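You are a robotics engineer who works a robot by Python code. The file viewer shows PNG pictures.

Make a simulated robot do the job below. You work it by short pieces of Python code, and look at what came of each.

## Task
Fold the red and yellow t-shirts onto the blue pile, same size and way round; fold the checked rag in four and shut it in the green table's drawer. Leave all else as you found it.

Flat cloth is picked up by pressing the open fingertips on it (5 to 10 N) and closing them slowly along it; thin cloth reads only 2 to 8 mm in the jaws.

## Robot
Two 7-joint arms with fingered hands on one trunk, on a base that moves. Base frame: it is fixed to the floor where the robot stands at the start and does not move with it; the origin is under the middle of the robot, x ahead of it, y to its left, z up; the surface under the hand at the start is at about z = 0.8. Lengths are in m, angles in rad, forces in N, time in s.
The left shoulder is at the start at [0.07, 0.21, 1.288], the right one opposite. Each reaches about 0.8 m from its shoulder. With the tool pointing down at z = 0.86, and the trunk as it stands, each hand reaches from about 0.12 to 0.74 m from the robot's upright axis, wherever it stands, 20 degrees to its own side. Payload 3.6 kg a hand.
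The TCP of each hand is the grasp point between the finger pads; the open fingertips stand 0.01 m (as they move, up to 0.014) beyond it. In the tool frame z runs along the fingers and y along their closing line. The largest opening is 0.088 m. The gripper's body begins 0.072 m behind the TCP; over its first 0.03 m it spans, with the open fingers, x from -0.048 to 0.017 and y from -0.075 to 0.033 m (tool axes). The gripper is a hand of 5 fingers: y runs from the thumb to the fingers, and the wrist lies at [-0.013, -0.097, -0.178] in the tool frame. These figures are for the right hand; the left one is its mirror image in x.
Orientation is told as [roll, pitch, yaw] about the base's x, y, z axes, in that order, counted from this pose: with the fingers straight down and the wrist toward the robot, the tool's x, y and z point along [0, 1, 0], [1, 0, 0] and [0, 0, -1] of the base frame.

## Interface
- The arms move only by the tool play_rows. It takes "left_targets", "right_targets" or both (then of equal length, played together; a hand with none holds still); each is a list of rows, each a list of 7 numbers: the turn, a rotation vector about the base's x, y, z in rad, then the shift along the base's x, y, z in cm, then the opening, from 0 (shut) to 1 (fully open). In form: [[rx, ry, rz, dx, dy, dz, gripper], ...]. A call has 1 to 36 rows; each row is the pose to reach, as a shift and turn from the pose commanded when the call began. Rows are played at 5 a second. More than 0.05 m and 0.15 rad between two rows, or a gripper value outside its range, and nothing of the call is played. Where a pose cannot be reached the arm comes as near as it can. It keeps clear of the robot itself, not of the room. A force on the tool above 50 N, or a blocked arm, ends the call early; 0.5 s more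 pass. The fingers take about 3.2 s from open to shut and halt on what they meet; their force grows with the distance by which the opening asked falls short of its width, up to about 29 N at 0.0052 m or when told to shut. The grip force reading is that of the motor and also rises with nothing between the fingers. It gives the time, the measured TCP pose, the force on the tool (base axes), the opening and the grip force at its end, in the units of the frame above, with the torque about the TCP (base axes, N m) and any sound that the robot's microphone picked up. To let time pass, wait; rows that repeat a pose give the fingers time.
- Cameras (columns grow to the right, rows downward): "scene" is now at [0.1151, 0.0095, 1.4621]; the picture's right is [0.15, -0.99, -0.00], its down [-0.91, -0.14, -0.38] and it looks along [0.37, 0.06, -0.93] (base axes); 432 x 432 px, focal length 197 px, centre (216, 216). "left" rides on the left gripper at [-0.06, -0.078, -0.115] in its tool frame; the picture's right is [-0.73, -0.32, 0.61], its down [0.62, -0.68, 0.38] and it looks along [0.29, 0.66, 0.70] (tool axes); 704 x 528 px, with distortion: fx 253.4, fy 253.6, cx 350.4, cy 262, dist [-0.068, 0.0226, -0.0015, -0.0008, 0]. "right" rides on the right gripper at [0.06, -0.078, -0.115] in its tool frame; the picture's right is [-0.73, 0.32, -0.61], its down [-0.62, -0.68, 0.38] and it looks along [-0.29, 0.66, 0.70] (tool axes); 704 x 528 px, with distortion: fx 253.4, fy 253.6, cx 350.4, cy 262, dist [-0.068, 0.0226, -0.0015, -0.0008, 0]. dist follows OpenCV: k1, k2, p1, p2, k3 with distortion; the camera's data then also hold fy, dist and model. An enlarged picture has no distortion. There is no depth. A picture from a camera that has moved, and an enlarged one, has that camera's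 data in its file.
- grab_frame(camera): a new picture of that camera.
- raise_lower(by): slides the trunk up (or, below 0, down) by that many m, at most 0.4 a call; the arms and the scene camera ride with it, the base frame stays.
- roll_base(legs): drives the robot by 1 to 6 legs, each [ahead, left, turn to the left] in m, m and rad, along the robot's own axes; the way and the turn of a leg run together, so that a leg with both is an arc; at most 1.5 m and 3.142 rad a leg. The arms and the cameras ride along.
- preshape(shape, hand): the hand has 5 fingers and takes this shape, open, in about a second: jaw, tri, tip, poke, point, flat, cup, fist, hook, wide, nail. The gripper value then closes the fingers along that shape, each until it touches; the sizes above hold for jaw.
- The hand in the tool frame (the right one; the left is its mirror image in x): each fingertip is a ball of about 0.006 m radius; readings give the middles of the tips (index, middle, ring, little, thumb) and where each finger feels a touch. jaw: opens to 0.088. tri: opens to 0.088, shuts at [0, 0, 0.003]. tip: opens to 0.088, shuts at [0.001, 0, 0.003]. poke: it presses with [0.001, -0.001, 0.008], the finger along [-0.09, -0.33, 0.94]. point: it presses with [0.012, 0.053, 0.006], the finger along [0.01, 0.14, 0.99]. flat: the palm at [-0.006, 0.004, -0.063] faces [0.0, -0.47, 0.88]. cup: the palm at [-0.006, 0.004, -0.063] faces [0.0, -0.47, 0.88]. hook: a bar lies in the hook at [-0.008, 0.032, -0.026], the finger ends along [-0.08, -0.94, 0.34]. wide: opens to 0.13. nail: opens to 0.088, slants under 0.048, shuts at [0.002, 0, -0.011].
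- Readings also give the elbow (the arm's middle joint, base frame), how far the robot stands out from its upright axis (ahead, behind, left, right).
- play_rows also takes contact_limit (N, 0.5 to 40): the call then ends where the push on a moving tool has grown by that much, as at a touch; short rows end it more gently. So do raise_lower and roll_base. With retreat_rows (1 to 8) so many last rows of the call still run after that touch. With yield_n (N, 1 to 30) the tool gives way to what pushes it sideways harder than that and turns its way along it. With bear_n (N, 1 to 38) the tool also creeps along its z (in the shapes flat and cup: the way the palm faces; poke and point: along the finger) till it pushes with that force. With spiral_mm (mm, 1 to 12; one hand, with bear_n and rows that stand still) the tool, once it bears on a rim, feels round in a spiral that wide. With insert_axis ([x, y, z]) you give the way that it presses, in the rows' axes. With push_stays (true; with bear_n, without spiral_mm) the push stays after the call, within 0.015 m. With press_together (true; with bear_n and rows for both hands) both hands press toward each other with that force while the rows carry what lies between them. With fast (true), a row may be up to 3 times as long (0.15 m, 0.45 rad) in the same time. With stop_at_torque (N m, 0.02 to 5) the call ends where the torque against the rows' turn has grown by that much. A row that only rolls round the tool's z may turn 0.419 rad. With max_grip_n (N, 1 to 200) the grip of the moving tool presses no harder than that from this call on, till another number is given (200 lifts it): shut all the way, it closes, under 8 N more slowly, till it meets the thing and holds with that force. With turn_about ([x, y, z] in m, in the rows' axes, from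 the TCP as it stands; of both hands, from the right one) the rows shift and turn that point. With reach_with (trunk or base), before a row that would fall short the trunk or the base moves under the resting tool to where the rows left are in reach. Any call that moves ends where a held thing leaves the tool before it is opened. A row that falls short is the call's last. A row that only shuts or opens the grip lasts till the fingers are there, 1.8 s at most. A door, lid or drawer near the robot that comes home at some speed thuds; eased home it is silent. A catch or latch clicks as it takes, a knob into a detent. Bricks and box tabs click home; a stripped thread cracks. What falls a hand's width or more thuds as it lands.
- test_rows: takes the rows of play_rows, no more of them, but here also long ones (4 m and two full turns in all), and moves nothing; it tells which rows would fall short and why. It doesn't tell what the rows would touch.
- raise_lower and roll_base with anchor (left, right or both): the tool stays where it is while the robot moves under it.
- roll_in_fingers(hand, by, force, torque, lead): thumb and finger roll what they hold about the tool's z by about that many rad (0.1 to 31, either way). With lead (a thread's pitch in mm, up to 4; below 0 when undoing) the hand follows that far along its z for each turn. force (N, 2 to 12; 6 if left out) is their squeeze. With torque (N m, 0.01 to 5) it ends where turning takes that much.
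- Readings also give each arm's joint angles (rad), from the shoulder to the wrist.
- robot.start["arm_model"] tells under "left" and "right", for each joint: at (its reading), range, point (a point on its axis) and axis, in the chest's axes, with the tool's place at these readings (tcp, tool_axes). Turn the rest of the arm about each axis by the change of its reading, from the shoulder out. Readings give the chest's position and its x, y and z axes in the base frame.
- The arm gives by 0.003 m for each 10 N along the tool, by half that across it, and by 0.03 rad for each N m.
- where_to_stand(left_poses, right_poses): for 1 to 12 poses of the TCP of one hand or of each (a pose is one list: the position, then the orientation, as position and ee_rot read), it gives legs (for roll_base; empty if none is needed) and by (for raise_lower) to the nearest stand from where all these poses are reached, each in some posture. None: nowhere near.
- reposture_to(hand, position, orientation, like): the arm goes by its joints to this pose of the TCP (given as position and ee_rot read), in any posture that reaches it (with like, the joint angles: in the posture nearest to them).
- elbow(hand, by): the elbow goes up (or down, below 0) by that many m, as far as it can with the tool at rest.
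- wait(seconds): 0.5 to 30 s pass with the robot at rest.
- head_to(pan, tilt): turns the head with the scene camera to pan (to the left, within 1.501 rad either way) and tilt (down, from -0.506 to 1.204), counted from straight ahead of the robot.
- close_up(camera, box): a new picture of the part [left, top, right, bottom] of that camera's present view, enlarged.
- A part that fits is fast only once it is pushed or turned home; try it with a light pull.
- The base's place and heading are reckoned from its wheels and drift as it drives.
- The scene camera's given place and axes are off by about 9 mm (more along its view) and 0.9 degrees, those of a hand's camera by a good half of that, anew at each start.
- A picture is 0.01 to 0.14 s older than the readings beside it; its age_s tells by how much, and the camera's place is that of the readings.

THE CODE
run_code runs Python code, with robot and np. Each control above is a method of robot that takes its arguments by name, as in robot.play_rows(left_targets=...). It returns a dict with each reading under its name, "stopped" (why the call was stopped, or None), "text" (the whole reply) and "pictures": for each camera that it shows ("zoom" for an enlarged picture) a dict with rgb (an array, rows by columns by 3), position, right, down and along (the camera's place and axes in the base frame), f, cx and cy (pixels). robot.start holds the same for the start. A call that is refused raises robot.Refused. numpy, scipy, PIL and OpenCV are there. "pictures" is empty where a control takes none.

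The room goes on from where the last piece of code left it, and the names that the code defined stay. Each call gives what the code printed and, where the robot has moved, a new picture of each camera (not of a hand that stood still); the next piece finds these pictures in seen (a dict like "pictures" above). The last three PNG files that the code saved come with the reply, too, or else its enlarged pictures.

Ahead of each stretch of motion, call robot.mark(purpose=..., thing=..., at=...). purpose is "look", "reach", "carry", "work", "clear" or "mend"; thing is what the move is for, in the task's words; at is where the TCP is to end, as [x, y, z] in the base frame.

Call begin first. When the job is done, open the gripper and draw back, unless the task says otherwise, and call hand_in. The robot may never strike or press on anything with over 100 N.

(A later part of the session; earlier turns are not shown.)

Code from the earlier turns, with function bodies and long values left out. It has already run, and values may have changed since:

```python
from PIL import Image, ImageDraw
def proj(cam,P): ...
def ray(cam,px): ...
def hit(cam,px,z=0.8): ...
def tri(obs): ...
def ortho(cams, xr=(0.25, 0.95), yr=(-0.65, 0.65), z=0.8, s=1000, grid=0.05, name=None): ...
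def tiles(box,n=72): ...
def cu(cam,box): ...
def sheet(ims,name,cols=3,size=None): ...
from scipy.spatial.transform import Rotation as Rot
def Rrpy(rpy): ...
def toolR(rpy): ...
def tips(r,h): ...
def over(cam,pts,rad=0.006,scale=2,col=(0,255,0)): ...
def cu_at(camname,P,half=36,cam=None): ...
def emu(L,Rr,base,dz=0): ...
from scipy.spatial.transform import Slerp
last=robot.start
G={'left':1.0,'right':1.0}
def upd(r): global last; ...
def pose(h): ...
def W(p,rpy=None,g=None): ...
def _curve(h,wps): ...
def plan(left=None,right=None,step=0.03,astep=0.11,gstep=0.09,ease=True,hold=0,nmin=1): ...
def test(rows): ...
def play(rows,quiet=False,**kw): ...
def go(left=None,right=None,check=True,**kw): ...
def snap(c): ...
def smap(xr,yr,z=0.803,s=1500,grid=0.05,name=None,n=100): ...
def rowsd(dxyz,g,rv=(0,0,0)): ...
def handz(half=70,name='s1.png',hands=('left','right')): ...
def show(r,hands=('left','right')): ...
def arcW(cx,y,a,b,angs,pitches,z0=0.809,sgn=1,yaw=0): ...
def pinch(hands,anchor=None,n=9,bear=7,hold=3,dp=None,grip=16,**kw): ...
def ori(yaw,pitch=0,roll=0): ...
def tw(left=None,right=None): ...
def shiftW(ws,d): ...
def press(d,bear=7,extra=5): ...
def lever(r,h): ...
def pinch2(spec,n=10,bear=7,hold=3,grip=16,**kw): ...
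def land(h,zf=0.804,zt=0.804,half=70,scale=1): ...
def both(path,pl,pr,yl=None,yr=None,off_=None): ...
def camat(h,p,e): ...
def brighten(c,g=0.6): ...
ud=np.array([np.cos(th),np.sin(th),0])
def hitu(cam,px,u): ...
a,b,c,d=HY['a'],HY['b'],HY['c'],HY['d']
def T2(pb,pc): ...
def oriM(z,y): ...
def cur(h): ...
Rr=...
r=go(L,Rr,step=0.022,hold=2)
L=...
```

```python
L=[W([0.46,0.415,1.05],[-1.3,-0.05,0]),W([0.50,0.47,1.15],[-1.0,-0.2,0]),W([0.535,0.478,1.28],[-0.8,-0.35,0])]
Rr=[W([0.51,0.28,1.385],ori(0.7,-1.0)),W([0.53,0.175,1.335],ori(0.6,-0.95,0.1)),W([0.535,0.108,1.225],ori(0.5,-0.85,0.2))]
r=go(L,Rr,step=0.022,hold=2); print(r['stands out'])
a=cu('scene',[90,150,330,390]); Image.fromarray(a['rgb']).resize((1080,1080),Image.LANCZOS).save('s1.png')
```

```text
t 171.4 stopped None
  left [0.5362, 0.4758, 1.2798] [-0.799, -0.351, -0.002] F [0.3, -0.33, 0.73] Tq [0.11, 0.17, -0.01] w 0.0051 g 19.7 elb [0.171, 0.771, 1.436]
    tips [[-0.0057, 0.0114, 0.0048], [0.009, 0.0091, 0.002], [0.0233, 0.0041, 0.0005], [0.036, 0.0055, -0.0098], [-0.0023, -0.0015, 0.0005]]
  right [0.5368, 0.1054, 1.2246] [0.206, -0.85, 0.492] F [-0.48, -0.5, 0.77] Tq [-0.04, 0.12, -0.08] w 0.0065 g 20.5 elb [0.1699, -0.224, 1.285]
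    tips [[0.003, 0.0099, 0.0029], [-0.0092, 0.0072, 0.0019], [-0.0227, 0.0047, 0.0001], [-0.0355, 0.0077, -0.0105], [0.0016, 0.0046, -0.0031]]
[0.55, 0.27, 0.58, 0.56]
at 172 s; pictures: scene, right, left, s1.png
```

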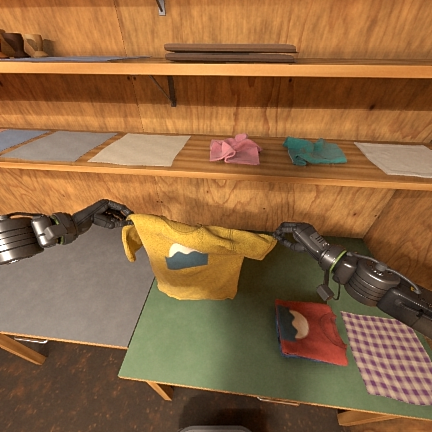

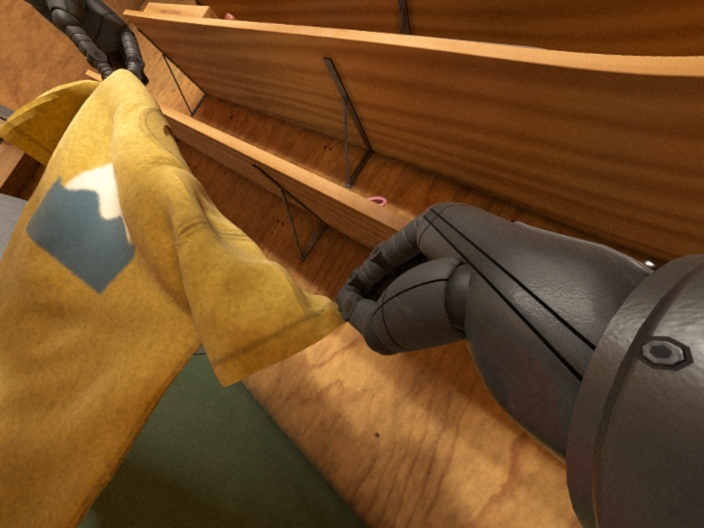

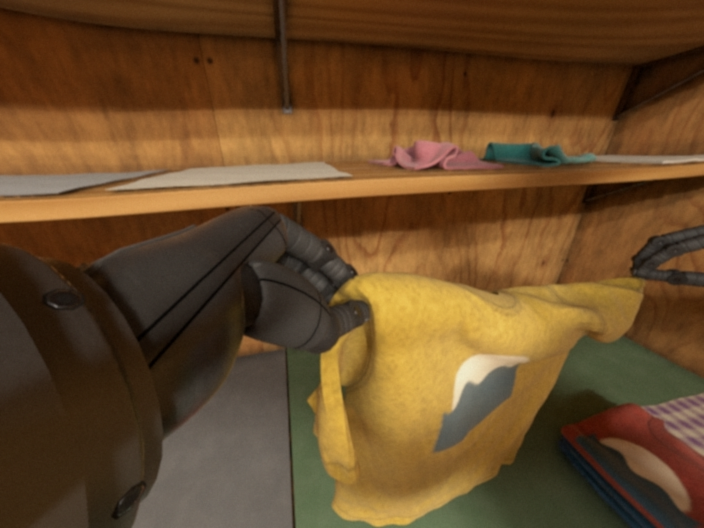

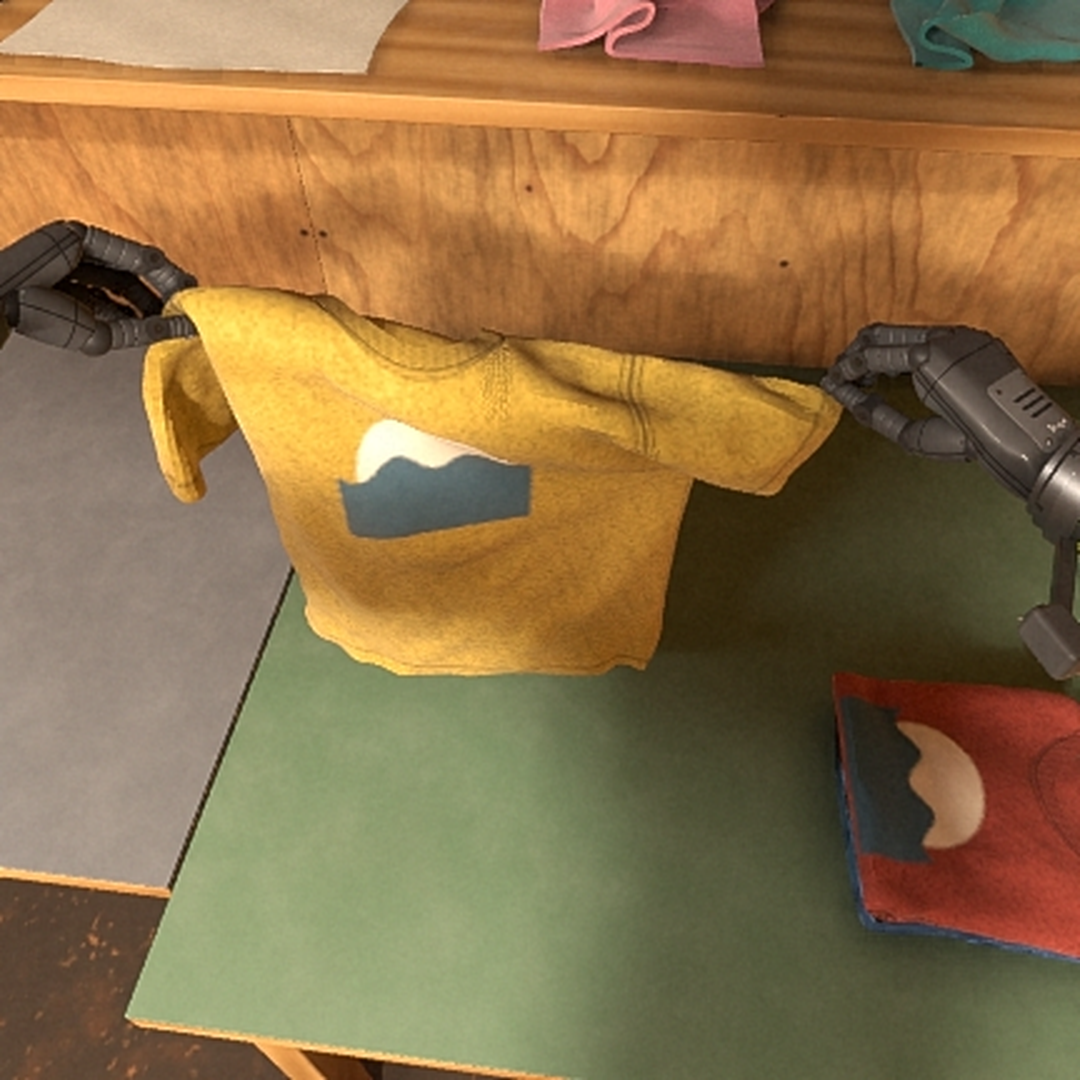

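```python
def basepose(): return np.array(list(last['robot x, y, heading'])+[last['chest position'][2]])
def via(ws,B,B0=None):
    B0=basepose() if B0 is None else B0
    Rz=Rot.from_euler('z',B0[2]-B[2]); out=[]
    for p,e,g in ws:
        q=Rz.apply(p-np.array([B[0],B[1],B[3]]))+np.array([B0[0],B0[1],B0[3]])
        out.append((q,(Rz*Rot.from_euler('xyz',e)).as_euler('xyz'),g))
    return out
def dense(ws_l,ws_r,n=3):
    return plan(ws_l,ws_r,step=0.047,astep=0.14,ease=False)
def short(t): 
    import re
    return ' | '.join(re.sub(r'; (another|the last|with reach|no clear).*','',x) for x in t.split('\n'))
KL=[W([0.60,0.30,1.27],ori(-0.6,-0.6,-0.4)),W([0.625,0.085,1.255],ori(-1.1,-0.8,0.0)),W([0.65,0.17,1.17],ori(-1.15,-0.8,0.1)),W([0.68,0.29,1.07],ori(-1.2,-0.7,0.1)),W([0.705,0.41,0.96],ori(-1.2,-0.6,0.1)),W([0.72,0.525,0.835],ori(-1.2,-0.5,0.1))]
KR=[W([0.33,0.06,1.21],ori(0.3,-0.85,0.2)),W([0.258,0.085,1.2],ori(0.2,-0.8,0.2)),W([0.28,0.16,1.125],ori(0.2,-0.6,0.1)),W([0.305,0.265,1.04],ori(0.2,-0.45,0.1)),W([0.33,0.375,0.94],ori(0.2,-0.3,0.05)),W([0.345,0.48,0.835],ori(0.2,-0.2,0))]
print(basepose())
for B in [(-0.05,0.3,-0.6,1.398),(-0.08,0.33,-0.7,1.398),(-0.02,0.38,-0.8,1.398),(-0.1,0.25,-0.5,1.398),(0.0,0.42,-0.7,1.398)]:
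    print(B,short(tw(via(KL[:4],B),via(KR[:4],B))))
for B in [(0.02,0.42,-0.6,1.3),(0.02,0.45,-0.7,1.25),(0.05,0.38,-0.5,1.25),(0.08,0.33,-0.4,1.25),(0.0,0.42,-0.7,1.25)]:
    print(B,short(tw(via(KL[3:],B),via(KR[3:],B))))
```

```text
[0.0281 0.2615 0.015  1.3984]
(-0.05, 0.3, -0.6, 1.398) every row is in reach
(-0.08, 0.33, -0.7, 1.398) every row is in reach
(-0.02, 0.38, -0.8, 1.398) every row is in reach
(-0.1, 0.25, -0.5, 1.398) every row is in reach
(0.0, 0.42, -0.7, 1.398) every row is in reach
(0.02, 0.42, -0.6, 1.3) right hand would fall short: row 1 (row 1: joint 4 at its end (1 is at the shoulder); short by 0.047 m and 0.087 rad
(0.02, 0.45, -0.7, 1.25) right hand would fall short: row 1 (row 1: joint 4 at its end (1 is at the shoulder); short by 0.057 m and 0.105 rad
(0.05, 0.38, -0.5, 1.25) right hand would fall short: row 1, 2, 3 (row 1: joint 4 at its end (1 is at the shoulder); short by 0.176 m and 0.262 rad
(0.08, 0.33, -0.4, 1.25) right hand would fall short: row 1, 2, 3 (row 1: joint 4 at its end (1 is at the shoulder); short by 0.229 m and 0.297 rad
(0.0, 0.42, -0.7, 1.25) every row is in reach
at 172 s; pictures: scene
```

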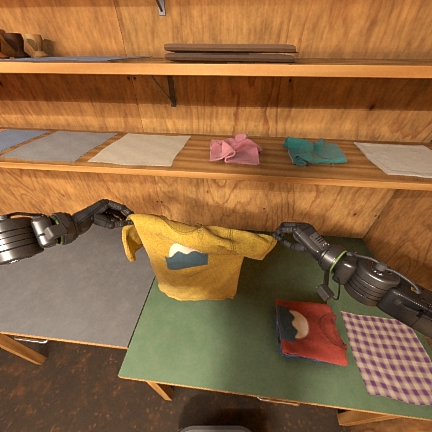

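```python
def leg_to(x,y,h):
    B=basepose(); th=h-B[2]; D=Rot.from_euler('z',-B[2]-th/2).apply([x-B[0],y-B[1],0])/np.sinc(th/2/np.pi)
    return [round(float(D[0]),4),round(float(D[1]),4),round(float(th),4)]
B=(0.0,0.45,-0.7,1.398)
print(short(tw(via(KL[1:4],B),via(KR[1:4],B)))); B2=(0.0,0.45,-0.7,1.26); print(short(tw(via(KL[3:],B2),via(KR[3:],B2))))
lg=leg_to(*B[:3]); print(lg)
robot.mark(purpose='carry',thing='yellow t-shirt',at=[0.72,0.525,0.835])
r=upd(robot.roll_base(legs=[lg])); show(r); print(r['robot x, y, heading'])
```

```text
every row is in reach
every row is in reach
[-0.0917, 0.1717, -0.715]
t 174.6 stopped None
  left [0.5215, 0.279, 1.2798] [-0.796, -0.349, -0.714] F [-0.2, -0.5, 1.9] Tq [0.29, 0.04, 0.01] w 0.0044 g 19.8 elb [0.438, 0.742, 1.438]
    tips [[-0.0057, 0.0114, 0.0048], [0.0089, 0.0083, 0.0026], [0.0233, 0.0041, 0.0005], [0.036, 0.0055, -0.0098], [-0.0038, -0.0017, -0.0001]]
  right [0.28, -0.0012, 1.2239] [0.209, -0.85, -0.222] F [-0.5, 0.2, 0.6] Tq [0.05, 0.12, -0.09] w 0.0065 g 19.8 elb [-0.213, -0.01, 1.285]
    tips [[0.003, 0.0099, 0.0029], [-0.0092, 0.0072, 0.0019], [-0.0227, 0.0047, 0.0001], [-0.0355, 0.0077, -0.0105], [0.0019, 0.0062, -0.0025]]
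[-0.0035, 0.4527, -0.7]
at 175 s; pictures: scene, right, left
```

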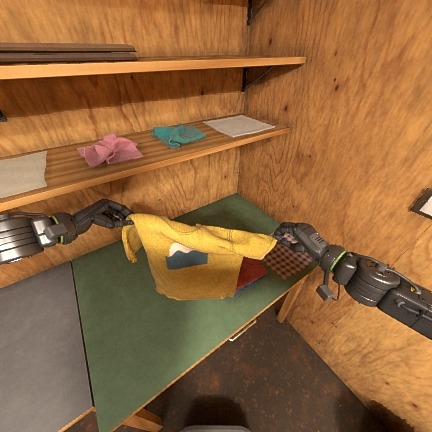

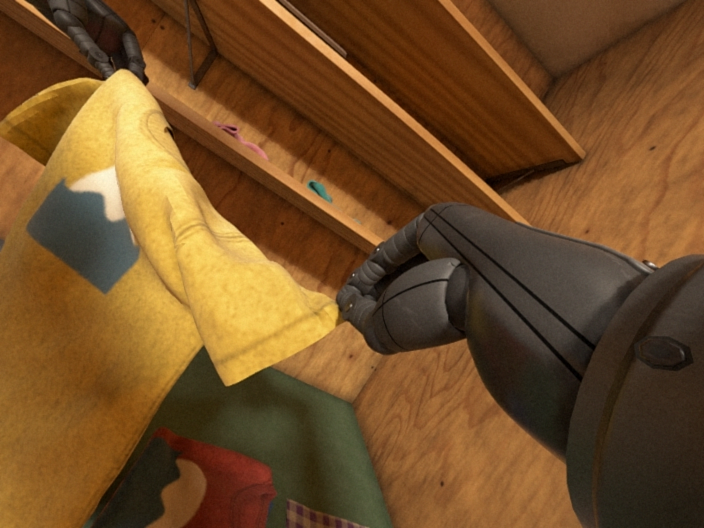

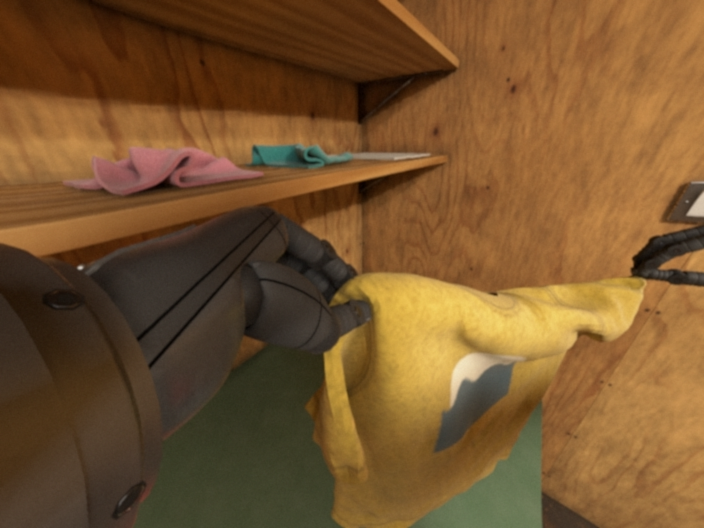

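```python
ortho([seen['scene']],xr=(0.15,1.1),yr=(-0.6,0.75),z=0.8,s=1000,name='o1.png');
sc=seen['scene']
for px in[(100,178),(200,152),(288,133)]: print(hit(sc,px,1.322)@ud)
print(tri([(sc,(236,296)),(seen['left'],(497,470))]),tri([(sc,(157,288)),(seen['left'],(340,520))]))
```

```text
0.690015931826019
0.687283098986614
0.6462379130698349
(array([0.3581451 , 0.05005551, 0.8475975 ]), [0.013048854262942217, 0.013048854262942106]) (array([0.5489253 , 0.27468573, 0.9298024 ]), [0.0004687025296132267, 0.00046870252961319026])
at 175 s; pictures: o1.png
```

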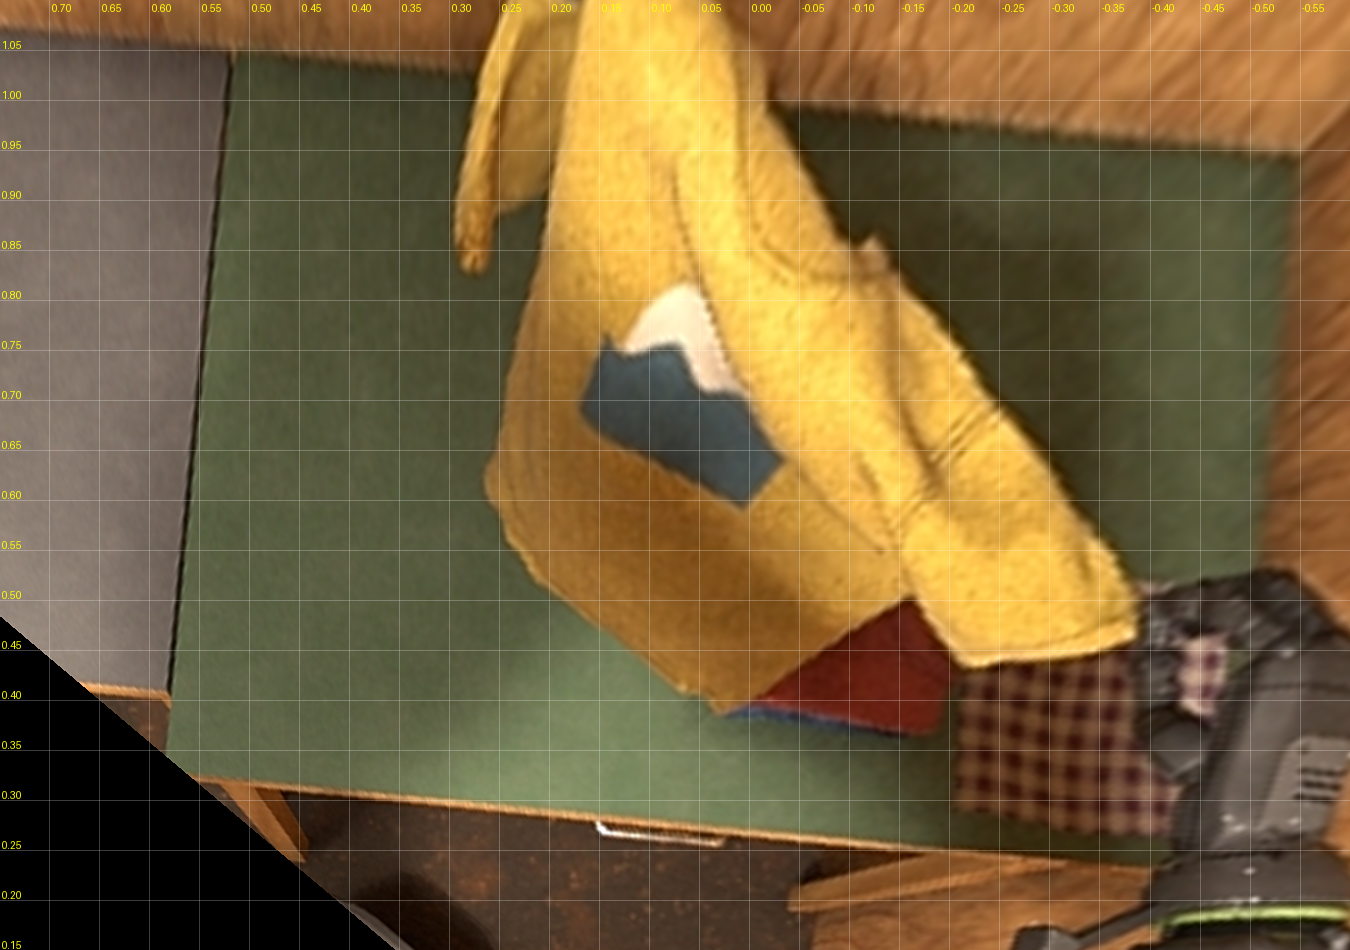

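```python
KL=[W([0.575,0.19,1.27],ori(-0.95,-0.6,-0.35)),W([0.607,0.10,1.245],ori(-1.1,-0.8,0.0)),W([0.64,0.17,1.165],ori(-1.15,-0.8,0.1)),W([0.675,0.29,1.07],ori(-1.2,-0.7,0.1))]
KR=[W([0.235,0.06,1.215],ori(0.0,-0.85,0.2)),W([0.238,0.095,1.19],ori(0.15,-0.8,0.2)),W([0.268,0.165,1.12],ori(0.2,-0.6,0.1)),W([0.302,0.275,1.04],ori(0.2,-0.45,0.1))]
for l,r_ in zip(KL,KR): print(np.linalg.norm(l[0]-r_[0]))
r=go(KL,KR,step=0.018,hold=1)
a=cu('scene',[60,190,302,432]); Image.fromarray(a['rgb']).resize((1080,1080),Image.LANCZOS).save('s1.png')
```

```text
0.3681372026839993
0.3731099033796879
0.37474524680107685
0.3745050066421009
t 180.3 stopped stopped in row 14 (right hand): the held thing left the tool; the commanded pose is now the measured one
  left [0.614, 0.1073, 1.2332] [0.016, -0.801, -1.108] F [-0.4, 1.0, 2.0] Tq [0.27, 0.07, -0.02] w 0.0044 g 19.8 elb [0.492, 0.571, 1.353]
    tips [[-0.0057, 0.0114, 0.0048], [0.0092, 0.0078, 0.0022], [0.0233, 0.0041, 0.0005], [0.036, 0.0055, -0.0098], [-0.0033, -0.0006, -0.0007]]
  right [0.2413, 0.1081, 1.18] [0.178, -0.761, 0.162] F [-0.7, 0.0, 0.5] Tq [0.03, 0.03, -0.14] w 0.0 g 2.8 elb [-0.223, -0.012, 1.301]
    tips [[0.0059, 0.0063, 0.0038], [-0.0085, 0.0018, 0.0029], [-0.0225, 0.0012, -0.0001], [-0.0361, 0.0042, -0.0098], [0.0001, 0.0048, -0.0001]]
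  | stopped in row 14 (right hand): the held thing left the tool; the commanded pose is now the measured one
at 181 s; pictures: scene, right, left, s1.png
```

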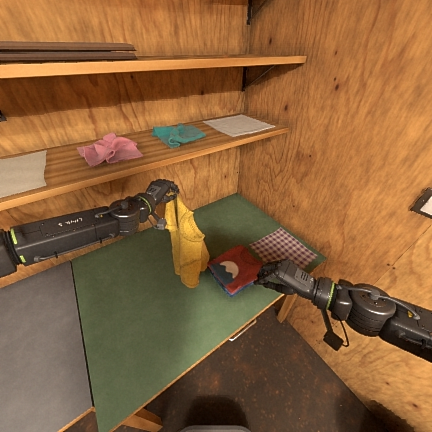

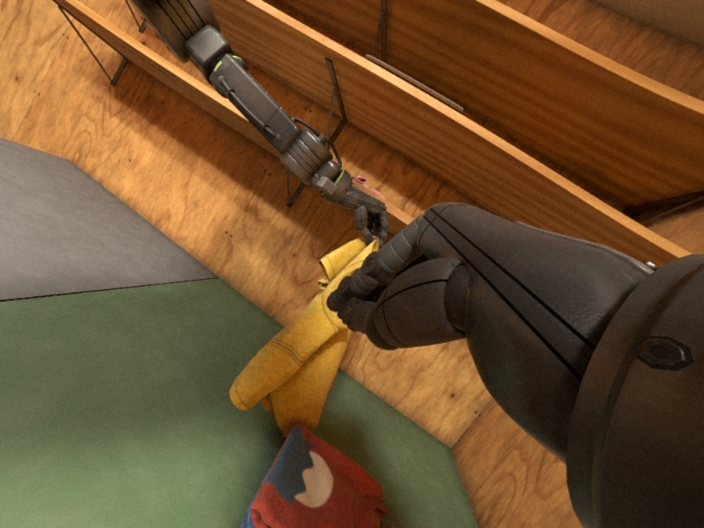

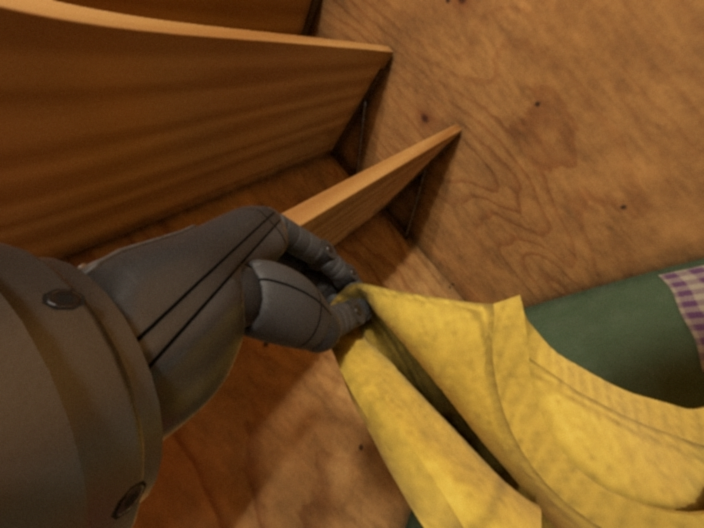

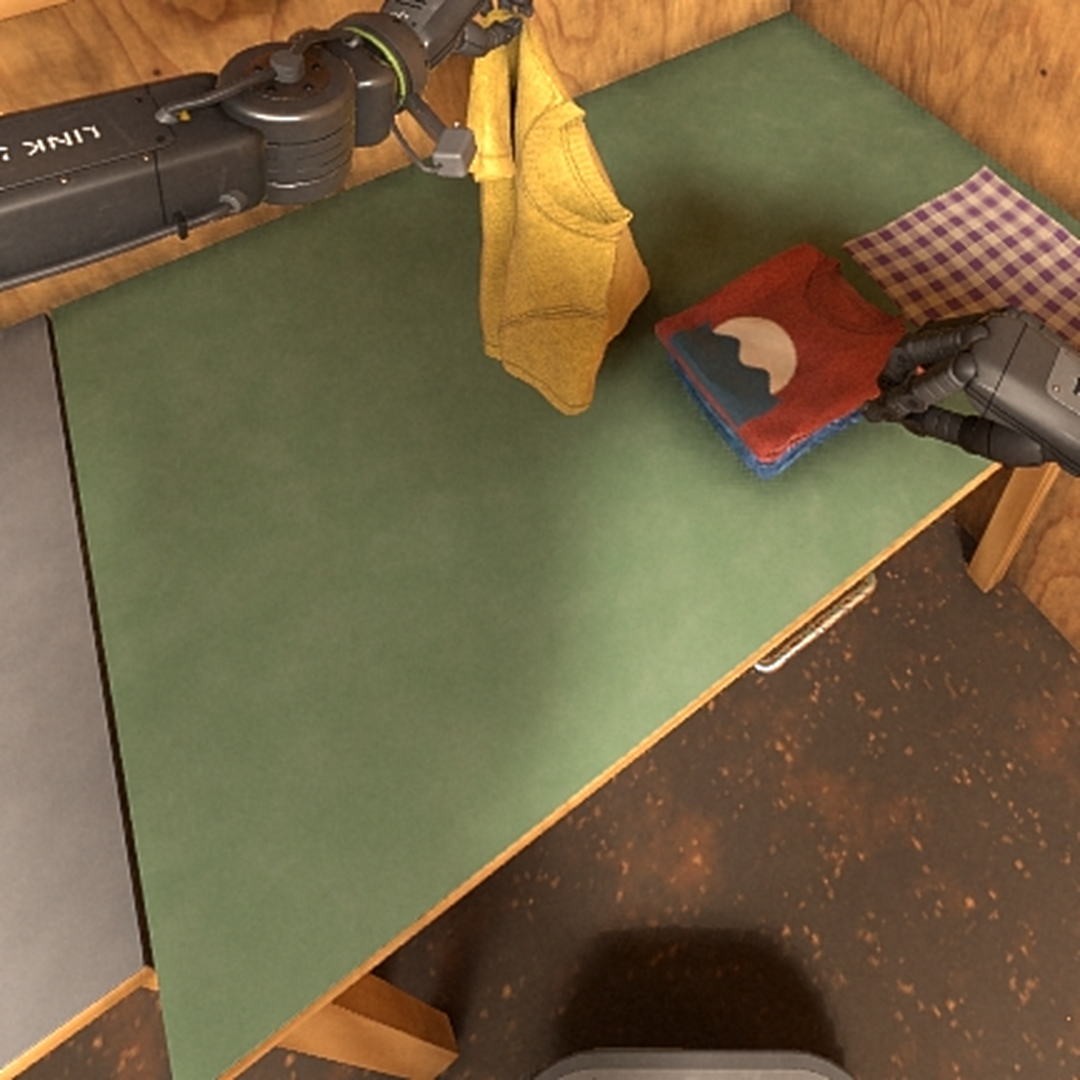

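```python
a=cu('scene',[160,205,232,295]); b=cu('right',[200,250,420,440])
print(a['rgb'].shape,b['rgb'].shape)
sheet([a,b],'s1.png',cols=2,size=1.4)
```

```text
(432, 432, 3) (525, 704, 3)
at 185 s; pictures: s1.png
```

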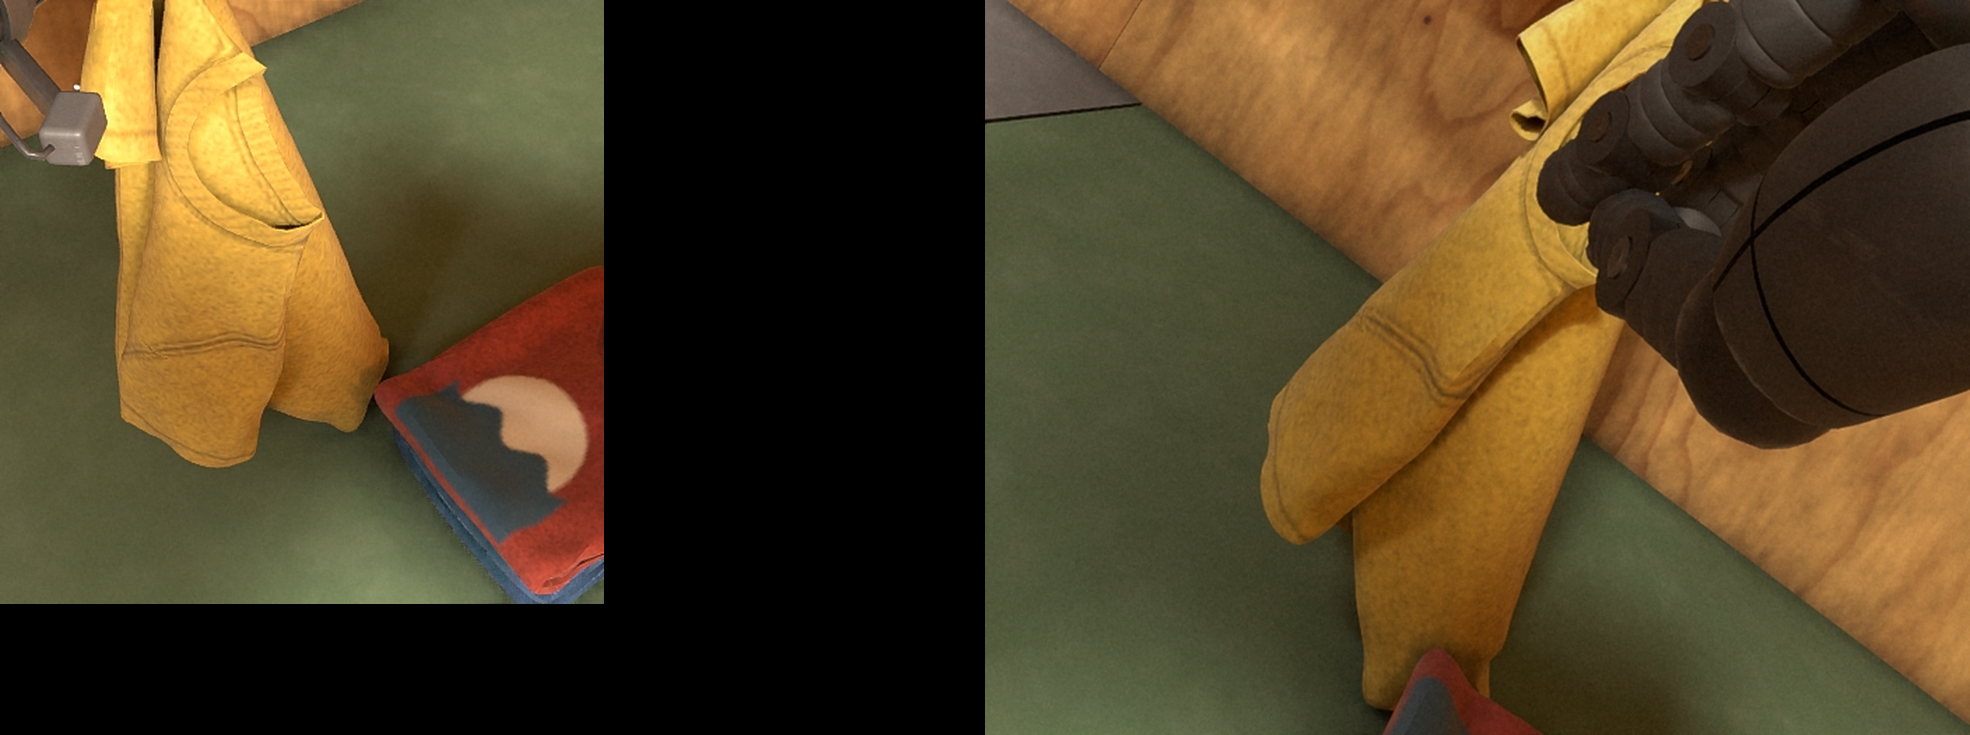

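```python
def T2(pa,pb):
    P,e=tri([(a,(pa[0]/1.4,pa[1]/1.4)),(b,((pb[0]-985.6)/1.4,pb[1]/1.4))]); return np.round(P,4),round(e[0],4)
print('shoulder1',T2((281,338),(1447,398)))
print('armhole mid',T2((205,347),(1405,343)))
print('armhole end',T2((128,355),(1362,318)))
print('collar base',T2((305,245),(1570,287)))
print('cuff top',T2((250,460),(1297,543)))
print('hem low',T2((350,430),(1368,708)))
```

```text
shoulder1 (array([0.5578, 0.1008, 0.9724]), 0.0008)
armhole mid (array([0.5848, 0.1366, 0.9695]), 0.0025)
armhole end (array([0.6291, 0.1676, 0.9448]), 0.0031)
collar base (array([0.5413, 0.0855, 1.0613]), 0.0038)
cuff top (array([0.5778, 0.1231, 0.8451]), 0.0018)
hem low (array([0.5897, 0.0356, 0.7803]), 0.0006)
at 185 s; pictures: none, as the robot has not moved
```

```python
robot.mark(purpose='mend',thing='yellow t-shirt',at=[0.46,0.25,1.04])
G['right']=0.0; G['left']=0.0
eR=oriM([0.65,0.76,-0.1],[0.76,-0.65,0]); print(eR)
L=[W([0.575,0.18,1.275],ori(-1.1,-0.8,0.0)),W([0.51,0.24,1.305],ori(-1.1,-0.8,0.0))]
Rr=[W([0.31,0.125,1.11],(Slerp([0,1],Rot.from_euler('xyz',[pose('right')[1],eR]))(0.5)).as_euler('xyz'),0.28),W([0.395,0.17,1.045],eR,0.52)]
print(short(tw(L+L[-1:],Rr+[W([0.468,0.25,1.04],eR)])))
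r=go(L,Rr,step=0.022,hold=4)
r=upd(robot.wait(seconds=1.0))
P=pose('left')[0]+[-0.056,-0.006,-0.261]
a=cu_at('scene',P,45); b=cu_at('right',P,130)
sheet([over(a,[P],0.003,1),over(b,[P],0.003,1)],'s1.png',cols=2,size=1.4)
```

```text
[ 1.47113262  0.         -0.70754167]
every row is in reach
t 189.8 stopped None
  left [0.5103, 0.24, 1.3052] [0.0, -0.796, -1.101] F [-0.21, 1.08, 0.6] Tq [0.09, -0.03, 0.01] w 0.0041 g 19.6 elb [0.46, 0.71, 1.396]
    tips [[-0.0057, 0.0114, 0.0048], [0.0092, 0.0078, 0.0022], [0.0233, 0.0041, 0.0005], [0.036, 0.0055, -0.0098], [-0.0033, -0.0006, -0.0007]]
  right [0.3947, 0.1699, 1.045] [1.47, -0.004, -0.705] F [-3.08, 0.7, 1.67] Tq [0.01, 0.23, -0.49] w 0.0449 g 0.0 elb [-0.075, 0.075, 1.139]
    tips [[0.0046, 0.0289, 0.003], [-0.0097, 0.0288, 0.0021], [-0.0228, 0.0293, -0.0003], [-0.0363, 0.031, -0.0099], [0.0002, -0.0306, 0.0031]]
at 192 s; pictures: scene, right, left, s1.png
```

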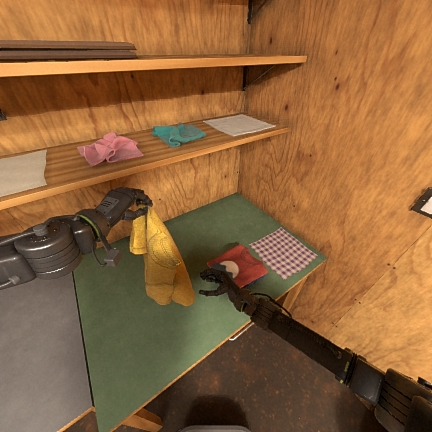

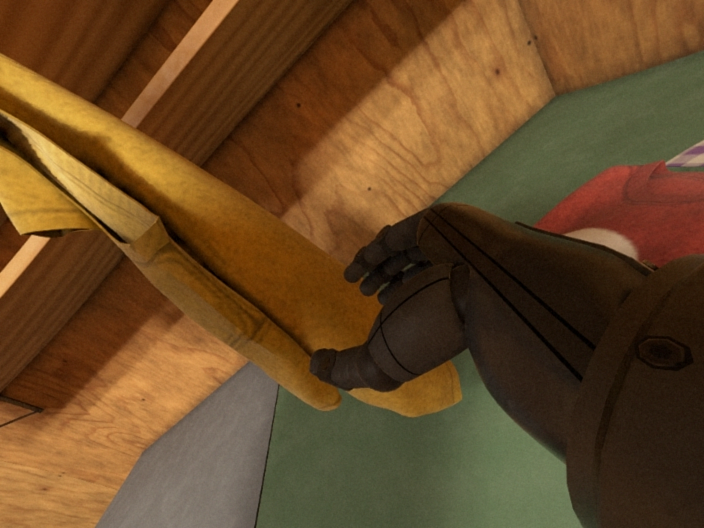

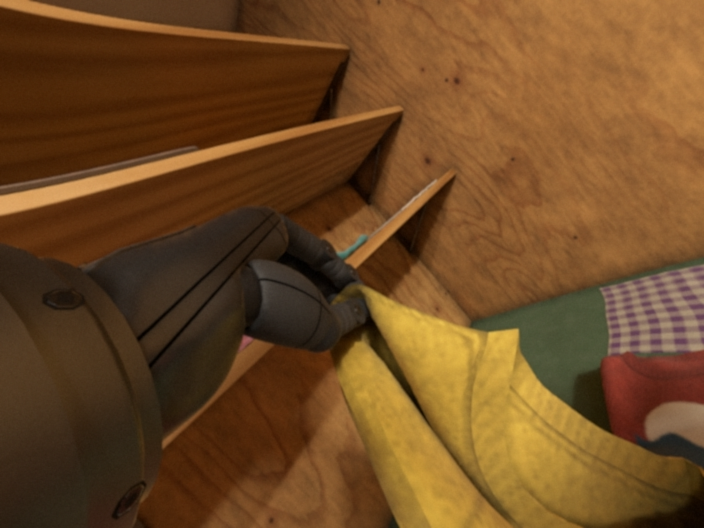

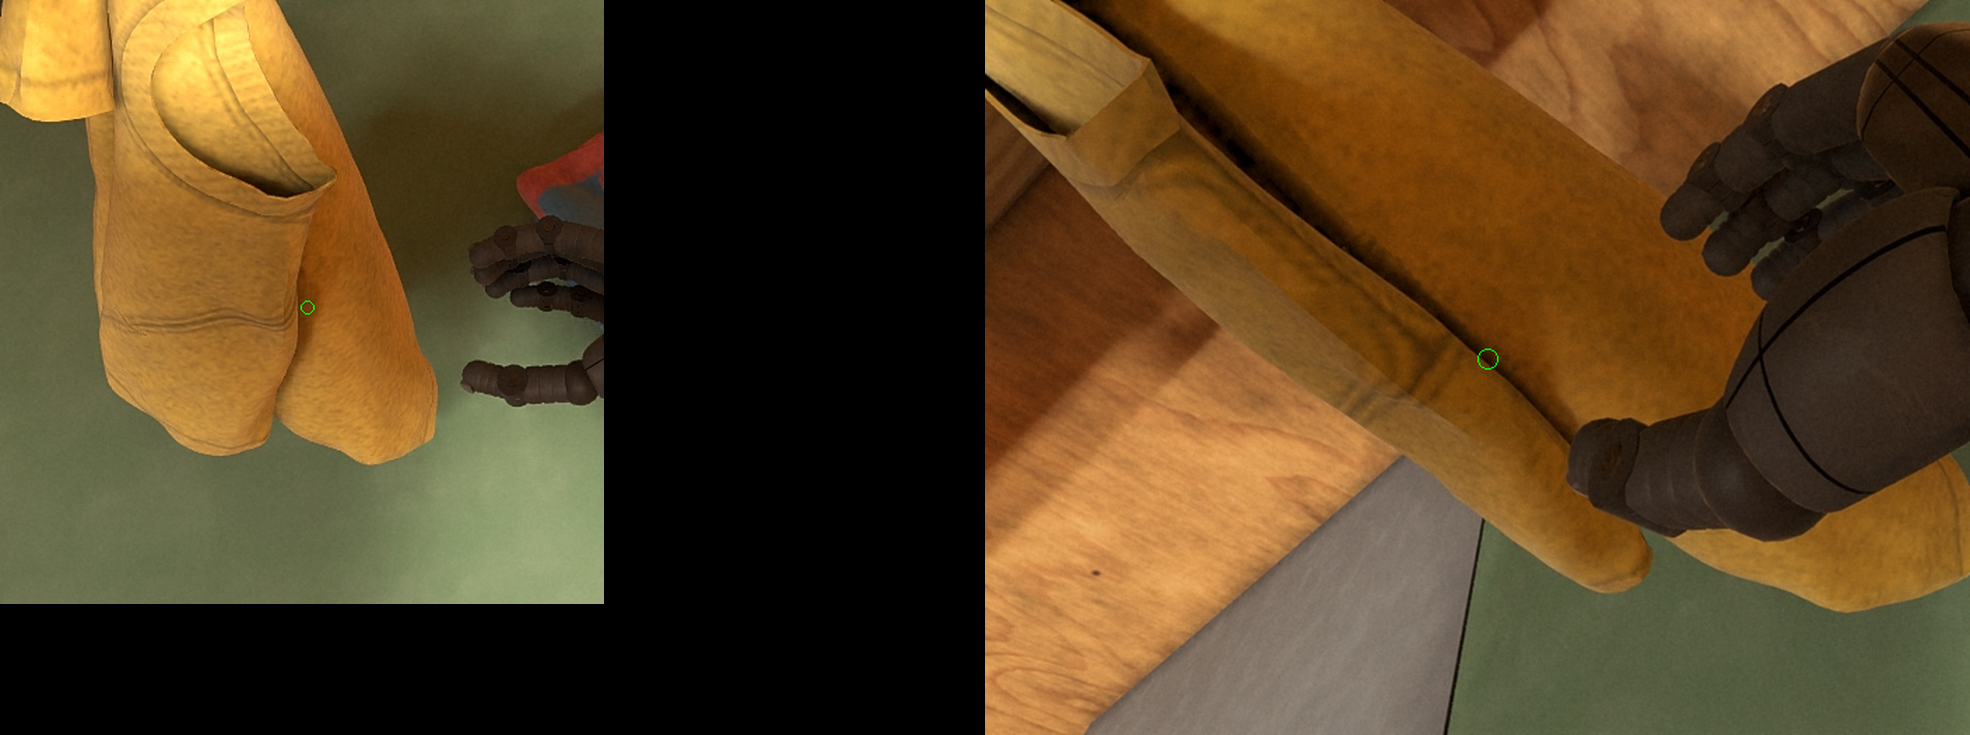

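```python
def T2(pa,pb):
    P,e=tri([(a,(pa[0]/1.4,pa[1]/1.4)),(b,((pb[0]-985.6)/1.4,pb[1]/1.4))]); return np.round(P,4),round(e[0],4)
print('shoulder seam',T2((295,322),(1420,372)),'front side',T2((280,325),(1375,400)))
print('collar tip',T2((335,178),(1148,60)),'collar base',T2((312,213),(1150,150)))
Sh=T2((295,322),(1420,372))[0]
Rm=toolR(pose('right')[1]); print('in tool',Rm.T@(Sh-pose('right')[0]))
for px in[(1455,345),(1360,410)]:
    d_=ray(b,((px[0]-985.6)/1.4,px[1]/1.4)); p_=np.array(b['position']); t=np.linalg.norm(Sh-p_); print(px,Rm.T@(p_+d_*t-pose('right')[0]))
```

```text
shoulder seam (array([0.4435, 0.2446, 1.0594]), 0.0008) front side (array([0.4402, 0.254 , 1.0655]), 0.0022)
collar tip (array([0.4316, 0.2164, 1.1561]), 0.0021) collar base (array([0.4304, 0.2308, 1.1443]), 0.0008)
in tool [ 0.02317907 -0.01118419  0.08662369]
(1455, 345) [ 0.02008127 -0.00012718  0.08202693]
(1360, 410) [ 0.03046896 -0.02574395  0.09203301]
at 192 s; pictures: none, as the robot has not moved
```

```python
p0=pose('right')[0]
r=go(right=[W(p0+Rm@[0.016,-0.013,0.06],eR,0.46),W(p0+Rm@[0.02,-0.014,0.108],eR,0.45)],step=0.016,hold=1)
a=cu_at('scene',pose('right')[0],30); b=cu_at('right',pose('right')[0],80)
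sheet([a,b],'s1.png',cols=2,size=1.4)
```

```text
t 194.6 stopped None
  right [0.4552, 0.2624, 1.054] [1.47, 0.005, -0.71] F [-2.8, 0.2, 1.6] Tq [-0.01, 0.22, -0.38] w 0.0405 g 0.1 elb [-0.021, 0.141, 1.112]
    tips [[0.0046, 0.0257, 0.0029], [-0.0094, 0.0263, 0.0024], [-0.0231, 0.0266, 0.0], [-0.0358, 0.0281, -0.0103], [0.0002, -0.0268, 0.0018]]
at 196 s; pictures: scene, right, s1.png
```

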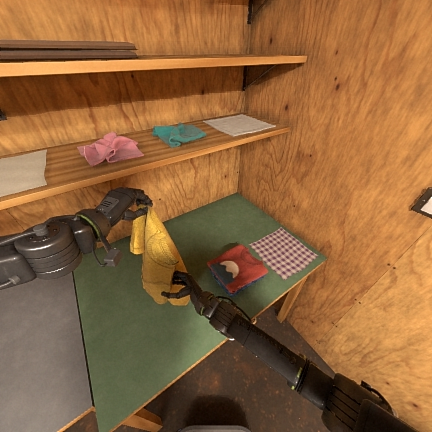

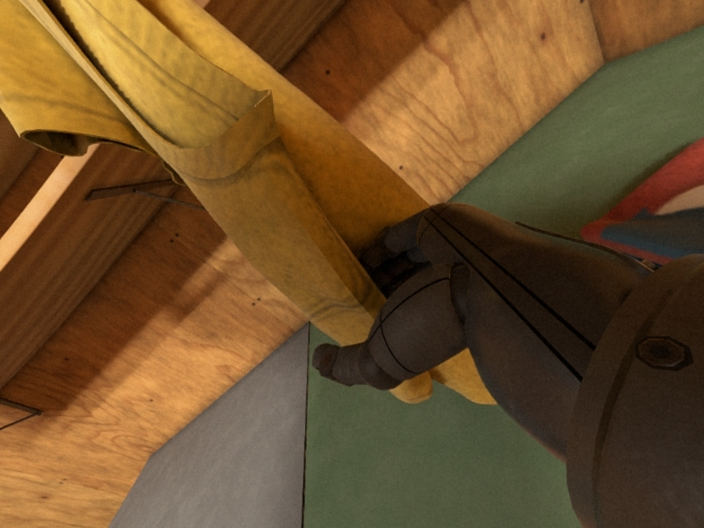

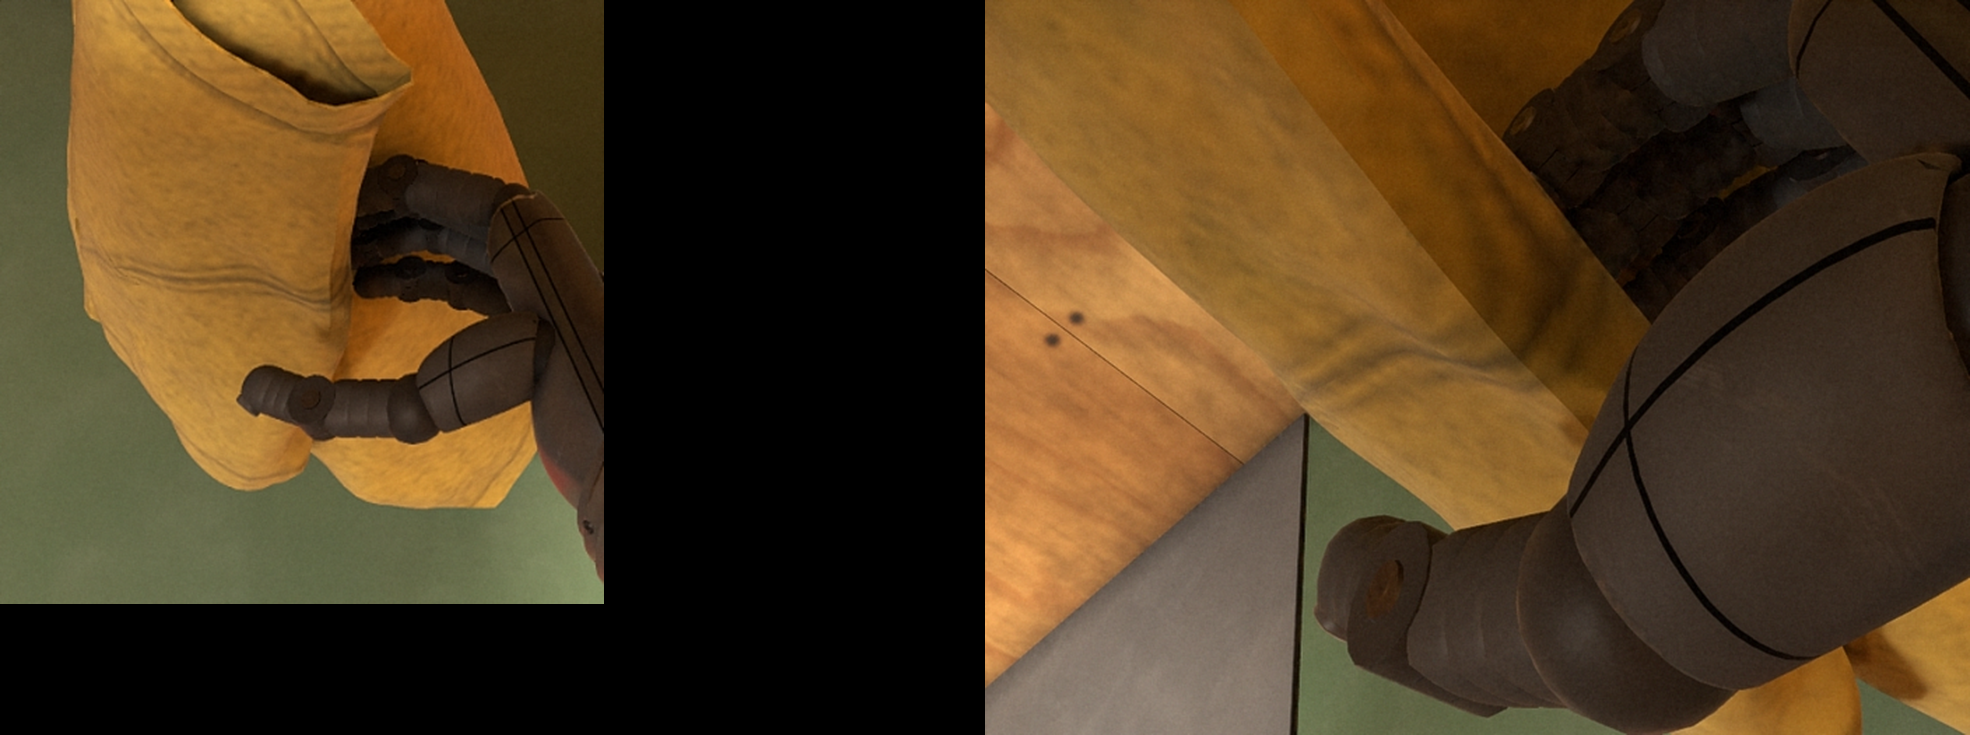

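```python
def shut(h,n=9,grip=20,shift=(0,0,0)):
    g0=G[h]; rr=[rowsd(np.array(shift)*k/n,g0*(1-k/n)) for k in range(1,n+1)]
    return play({h+'_targets':rr+[rr[-1]]*2},max_grip_n=grip)
r=shut('right',shift=Rm@[0,0.008,-0.004])
b=cu_at('right',pose('right')[0],80)
sc=snap('scene'); lf=snap('left')
s1=cu('scene',[270,110,310,150]); s2=cu('left',[420,150,490,203]); s3=cu('scene',[160,360,280,432])
sheet([b,s1,s2,s3],'s1.png',cols=2)
```

```text
t 200.4 stopped None
  right [0.4587, 0.2547, 1.0544] [1.47, 0.004, -0.71] F [-3.13, 1.07, 1.71] Tq [0.0, 0.23, -0.55] w 0.0044 g 20.1 elb [-0.017, 0.135, 1.115]
    tips [[0.0031, 0.0103, 0.0029], [-0.0096, 0.0091, 0.0029], [-0.0231, 0.0044, 0.0003], [-0.0359, 0.006, -0.0104], [0.0004, -0.0007, -0.0006]]
at 202 s; pictures: scene, right, s1.png
```

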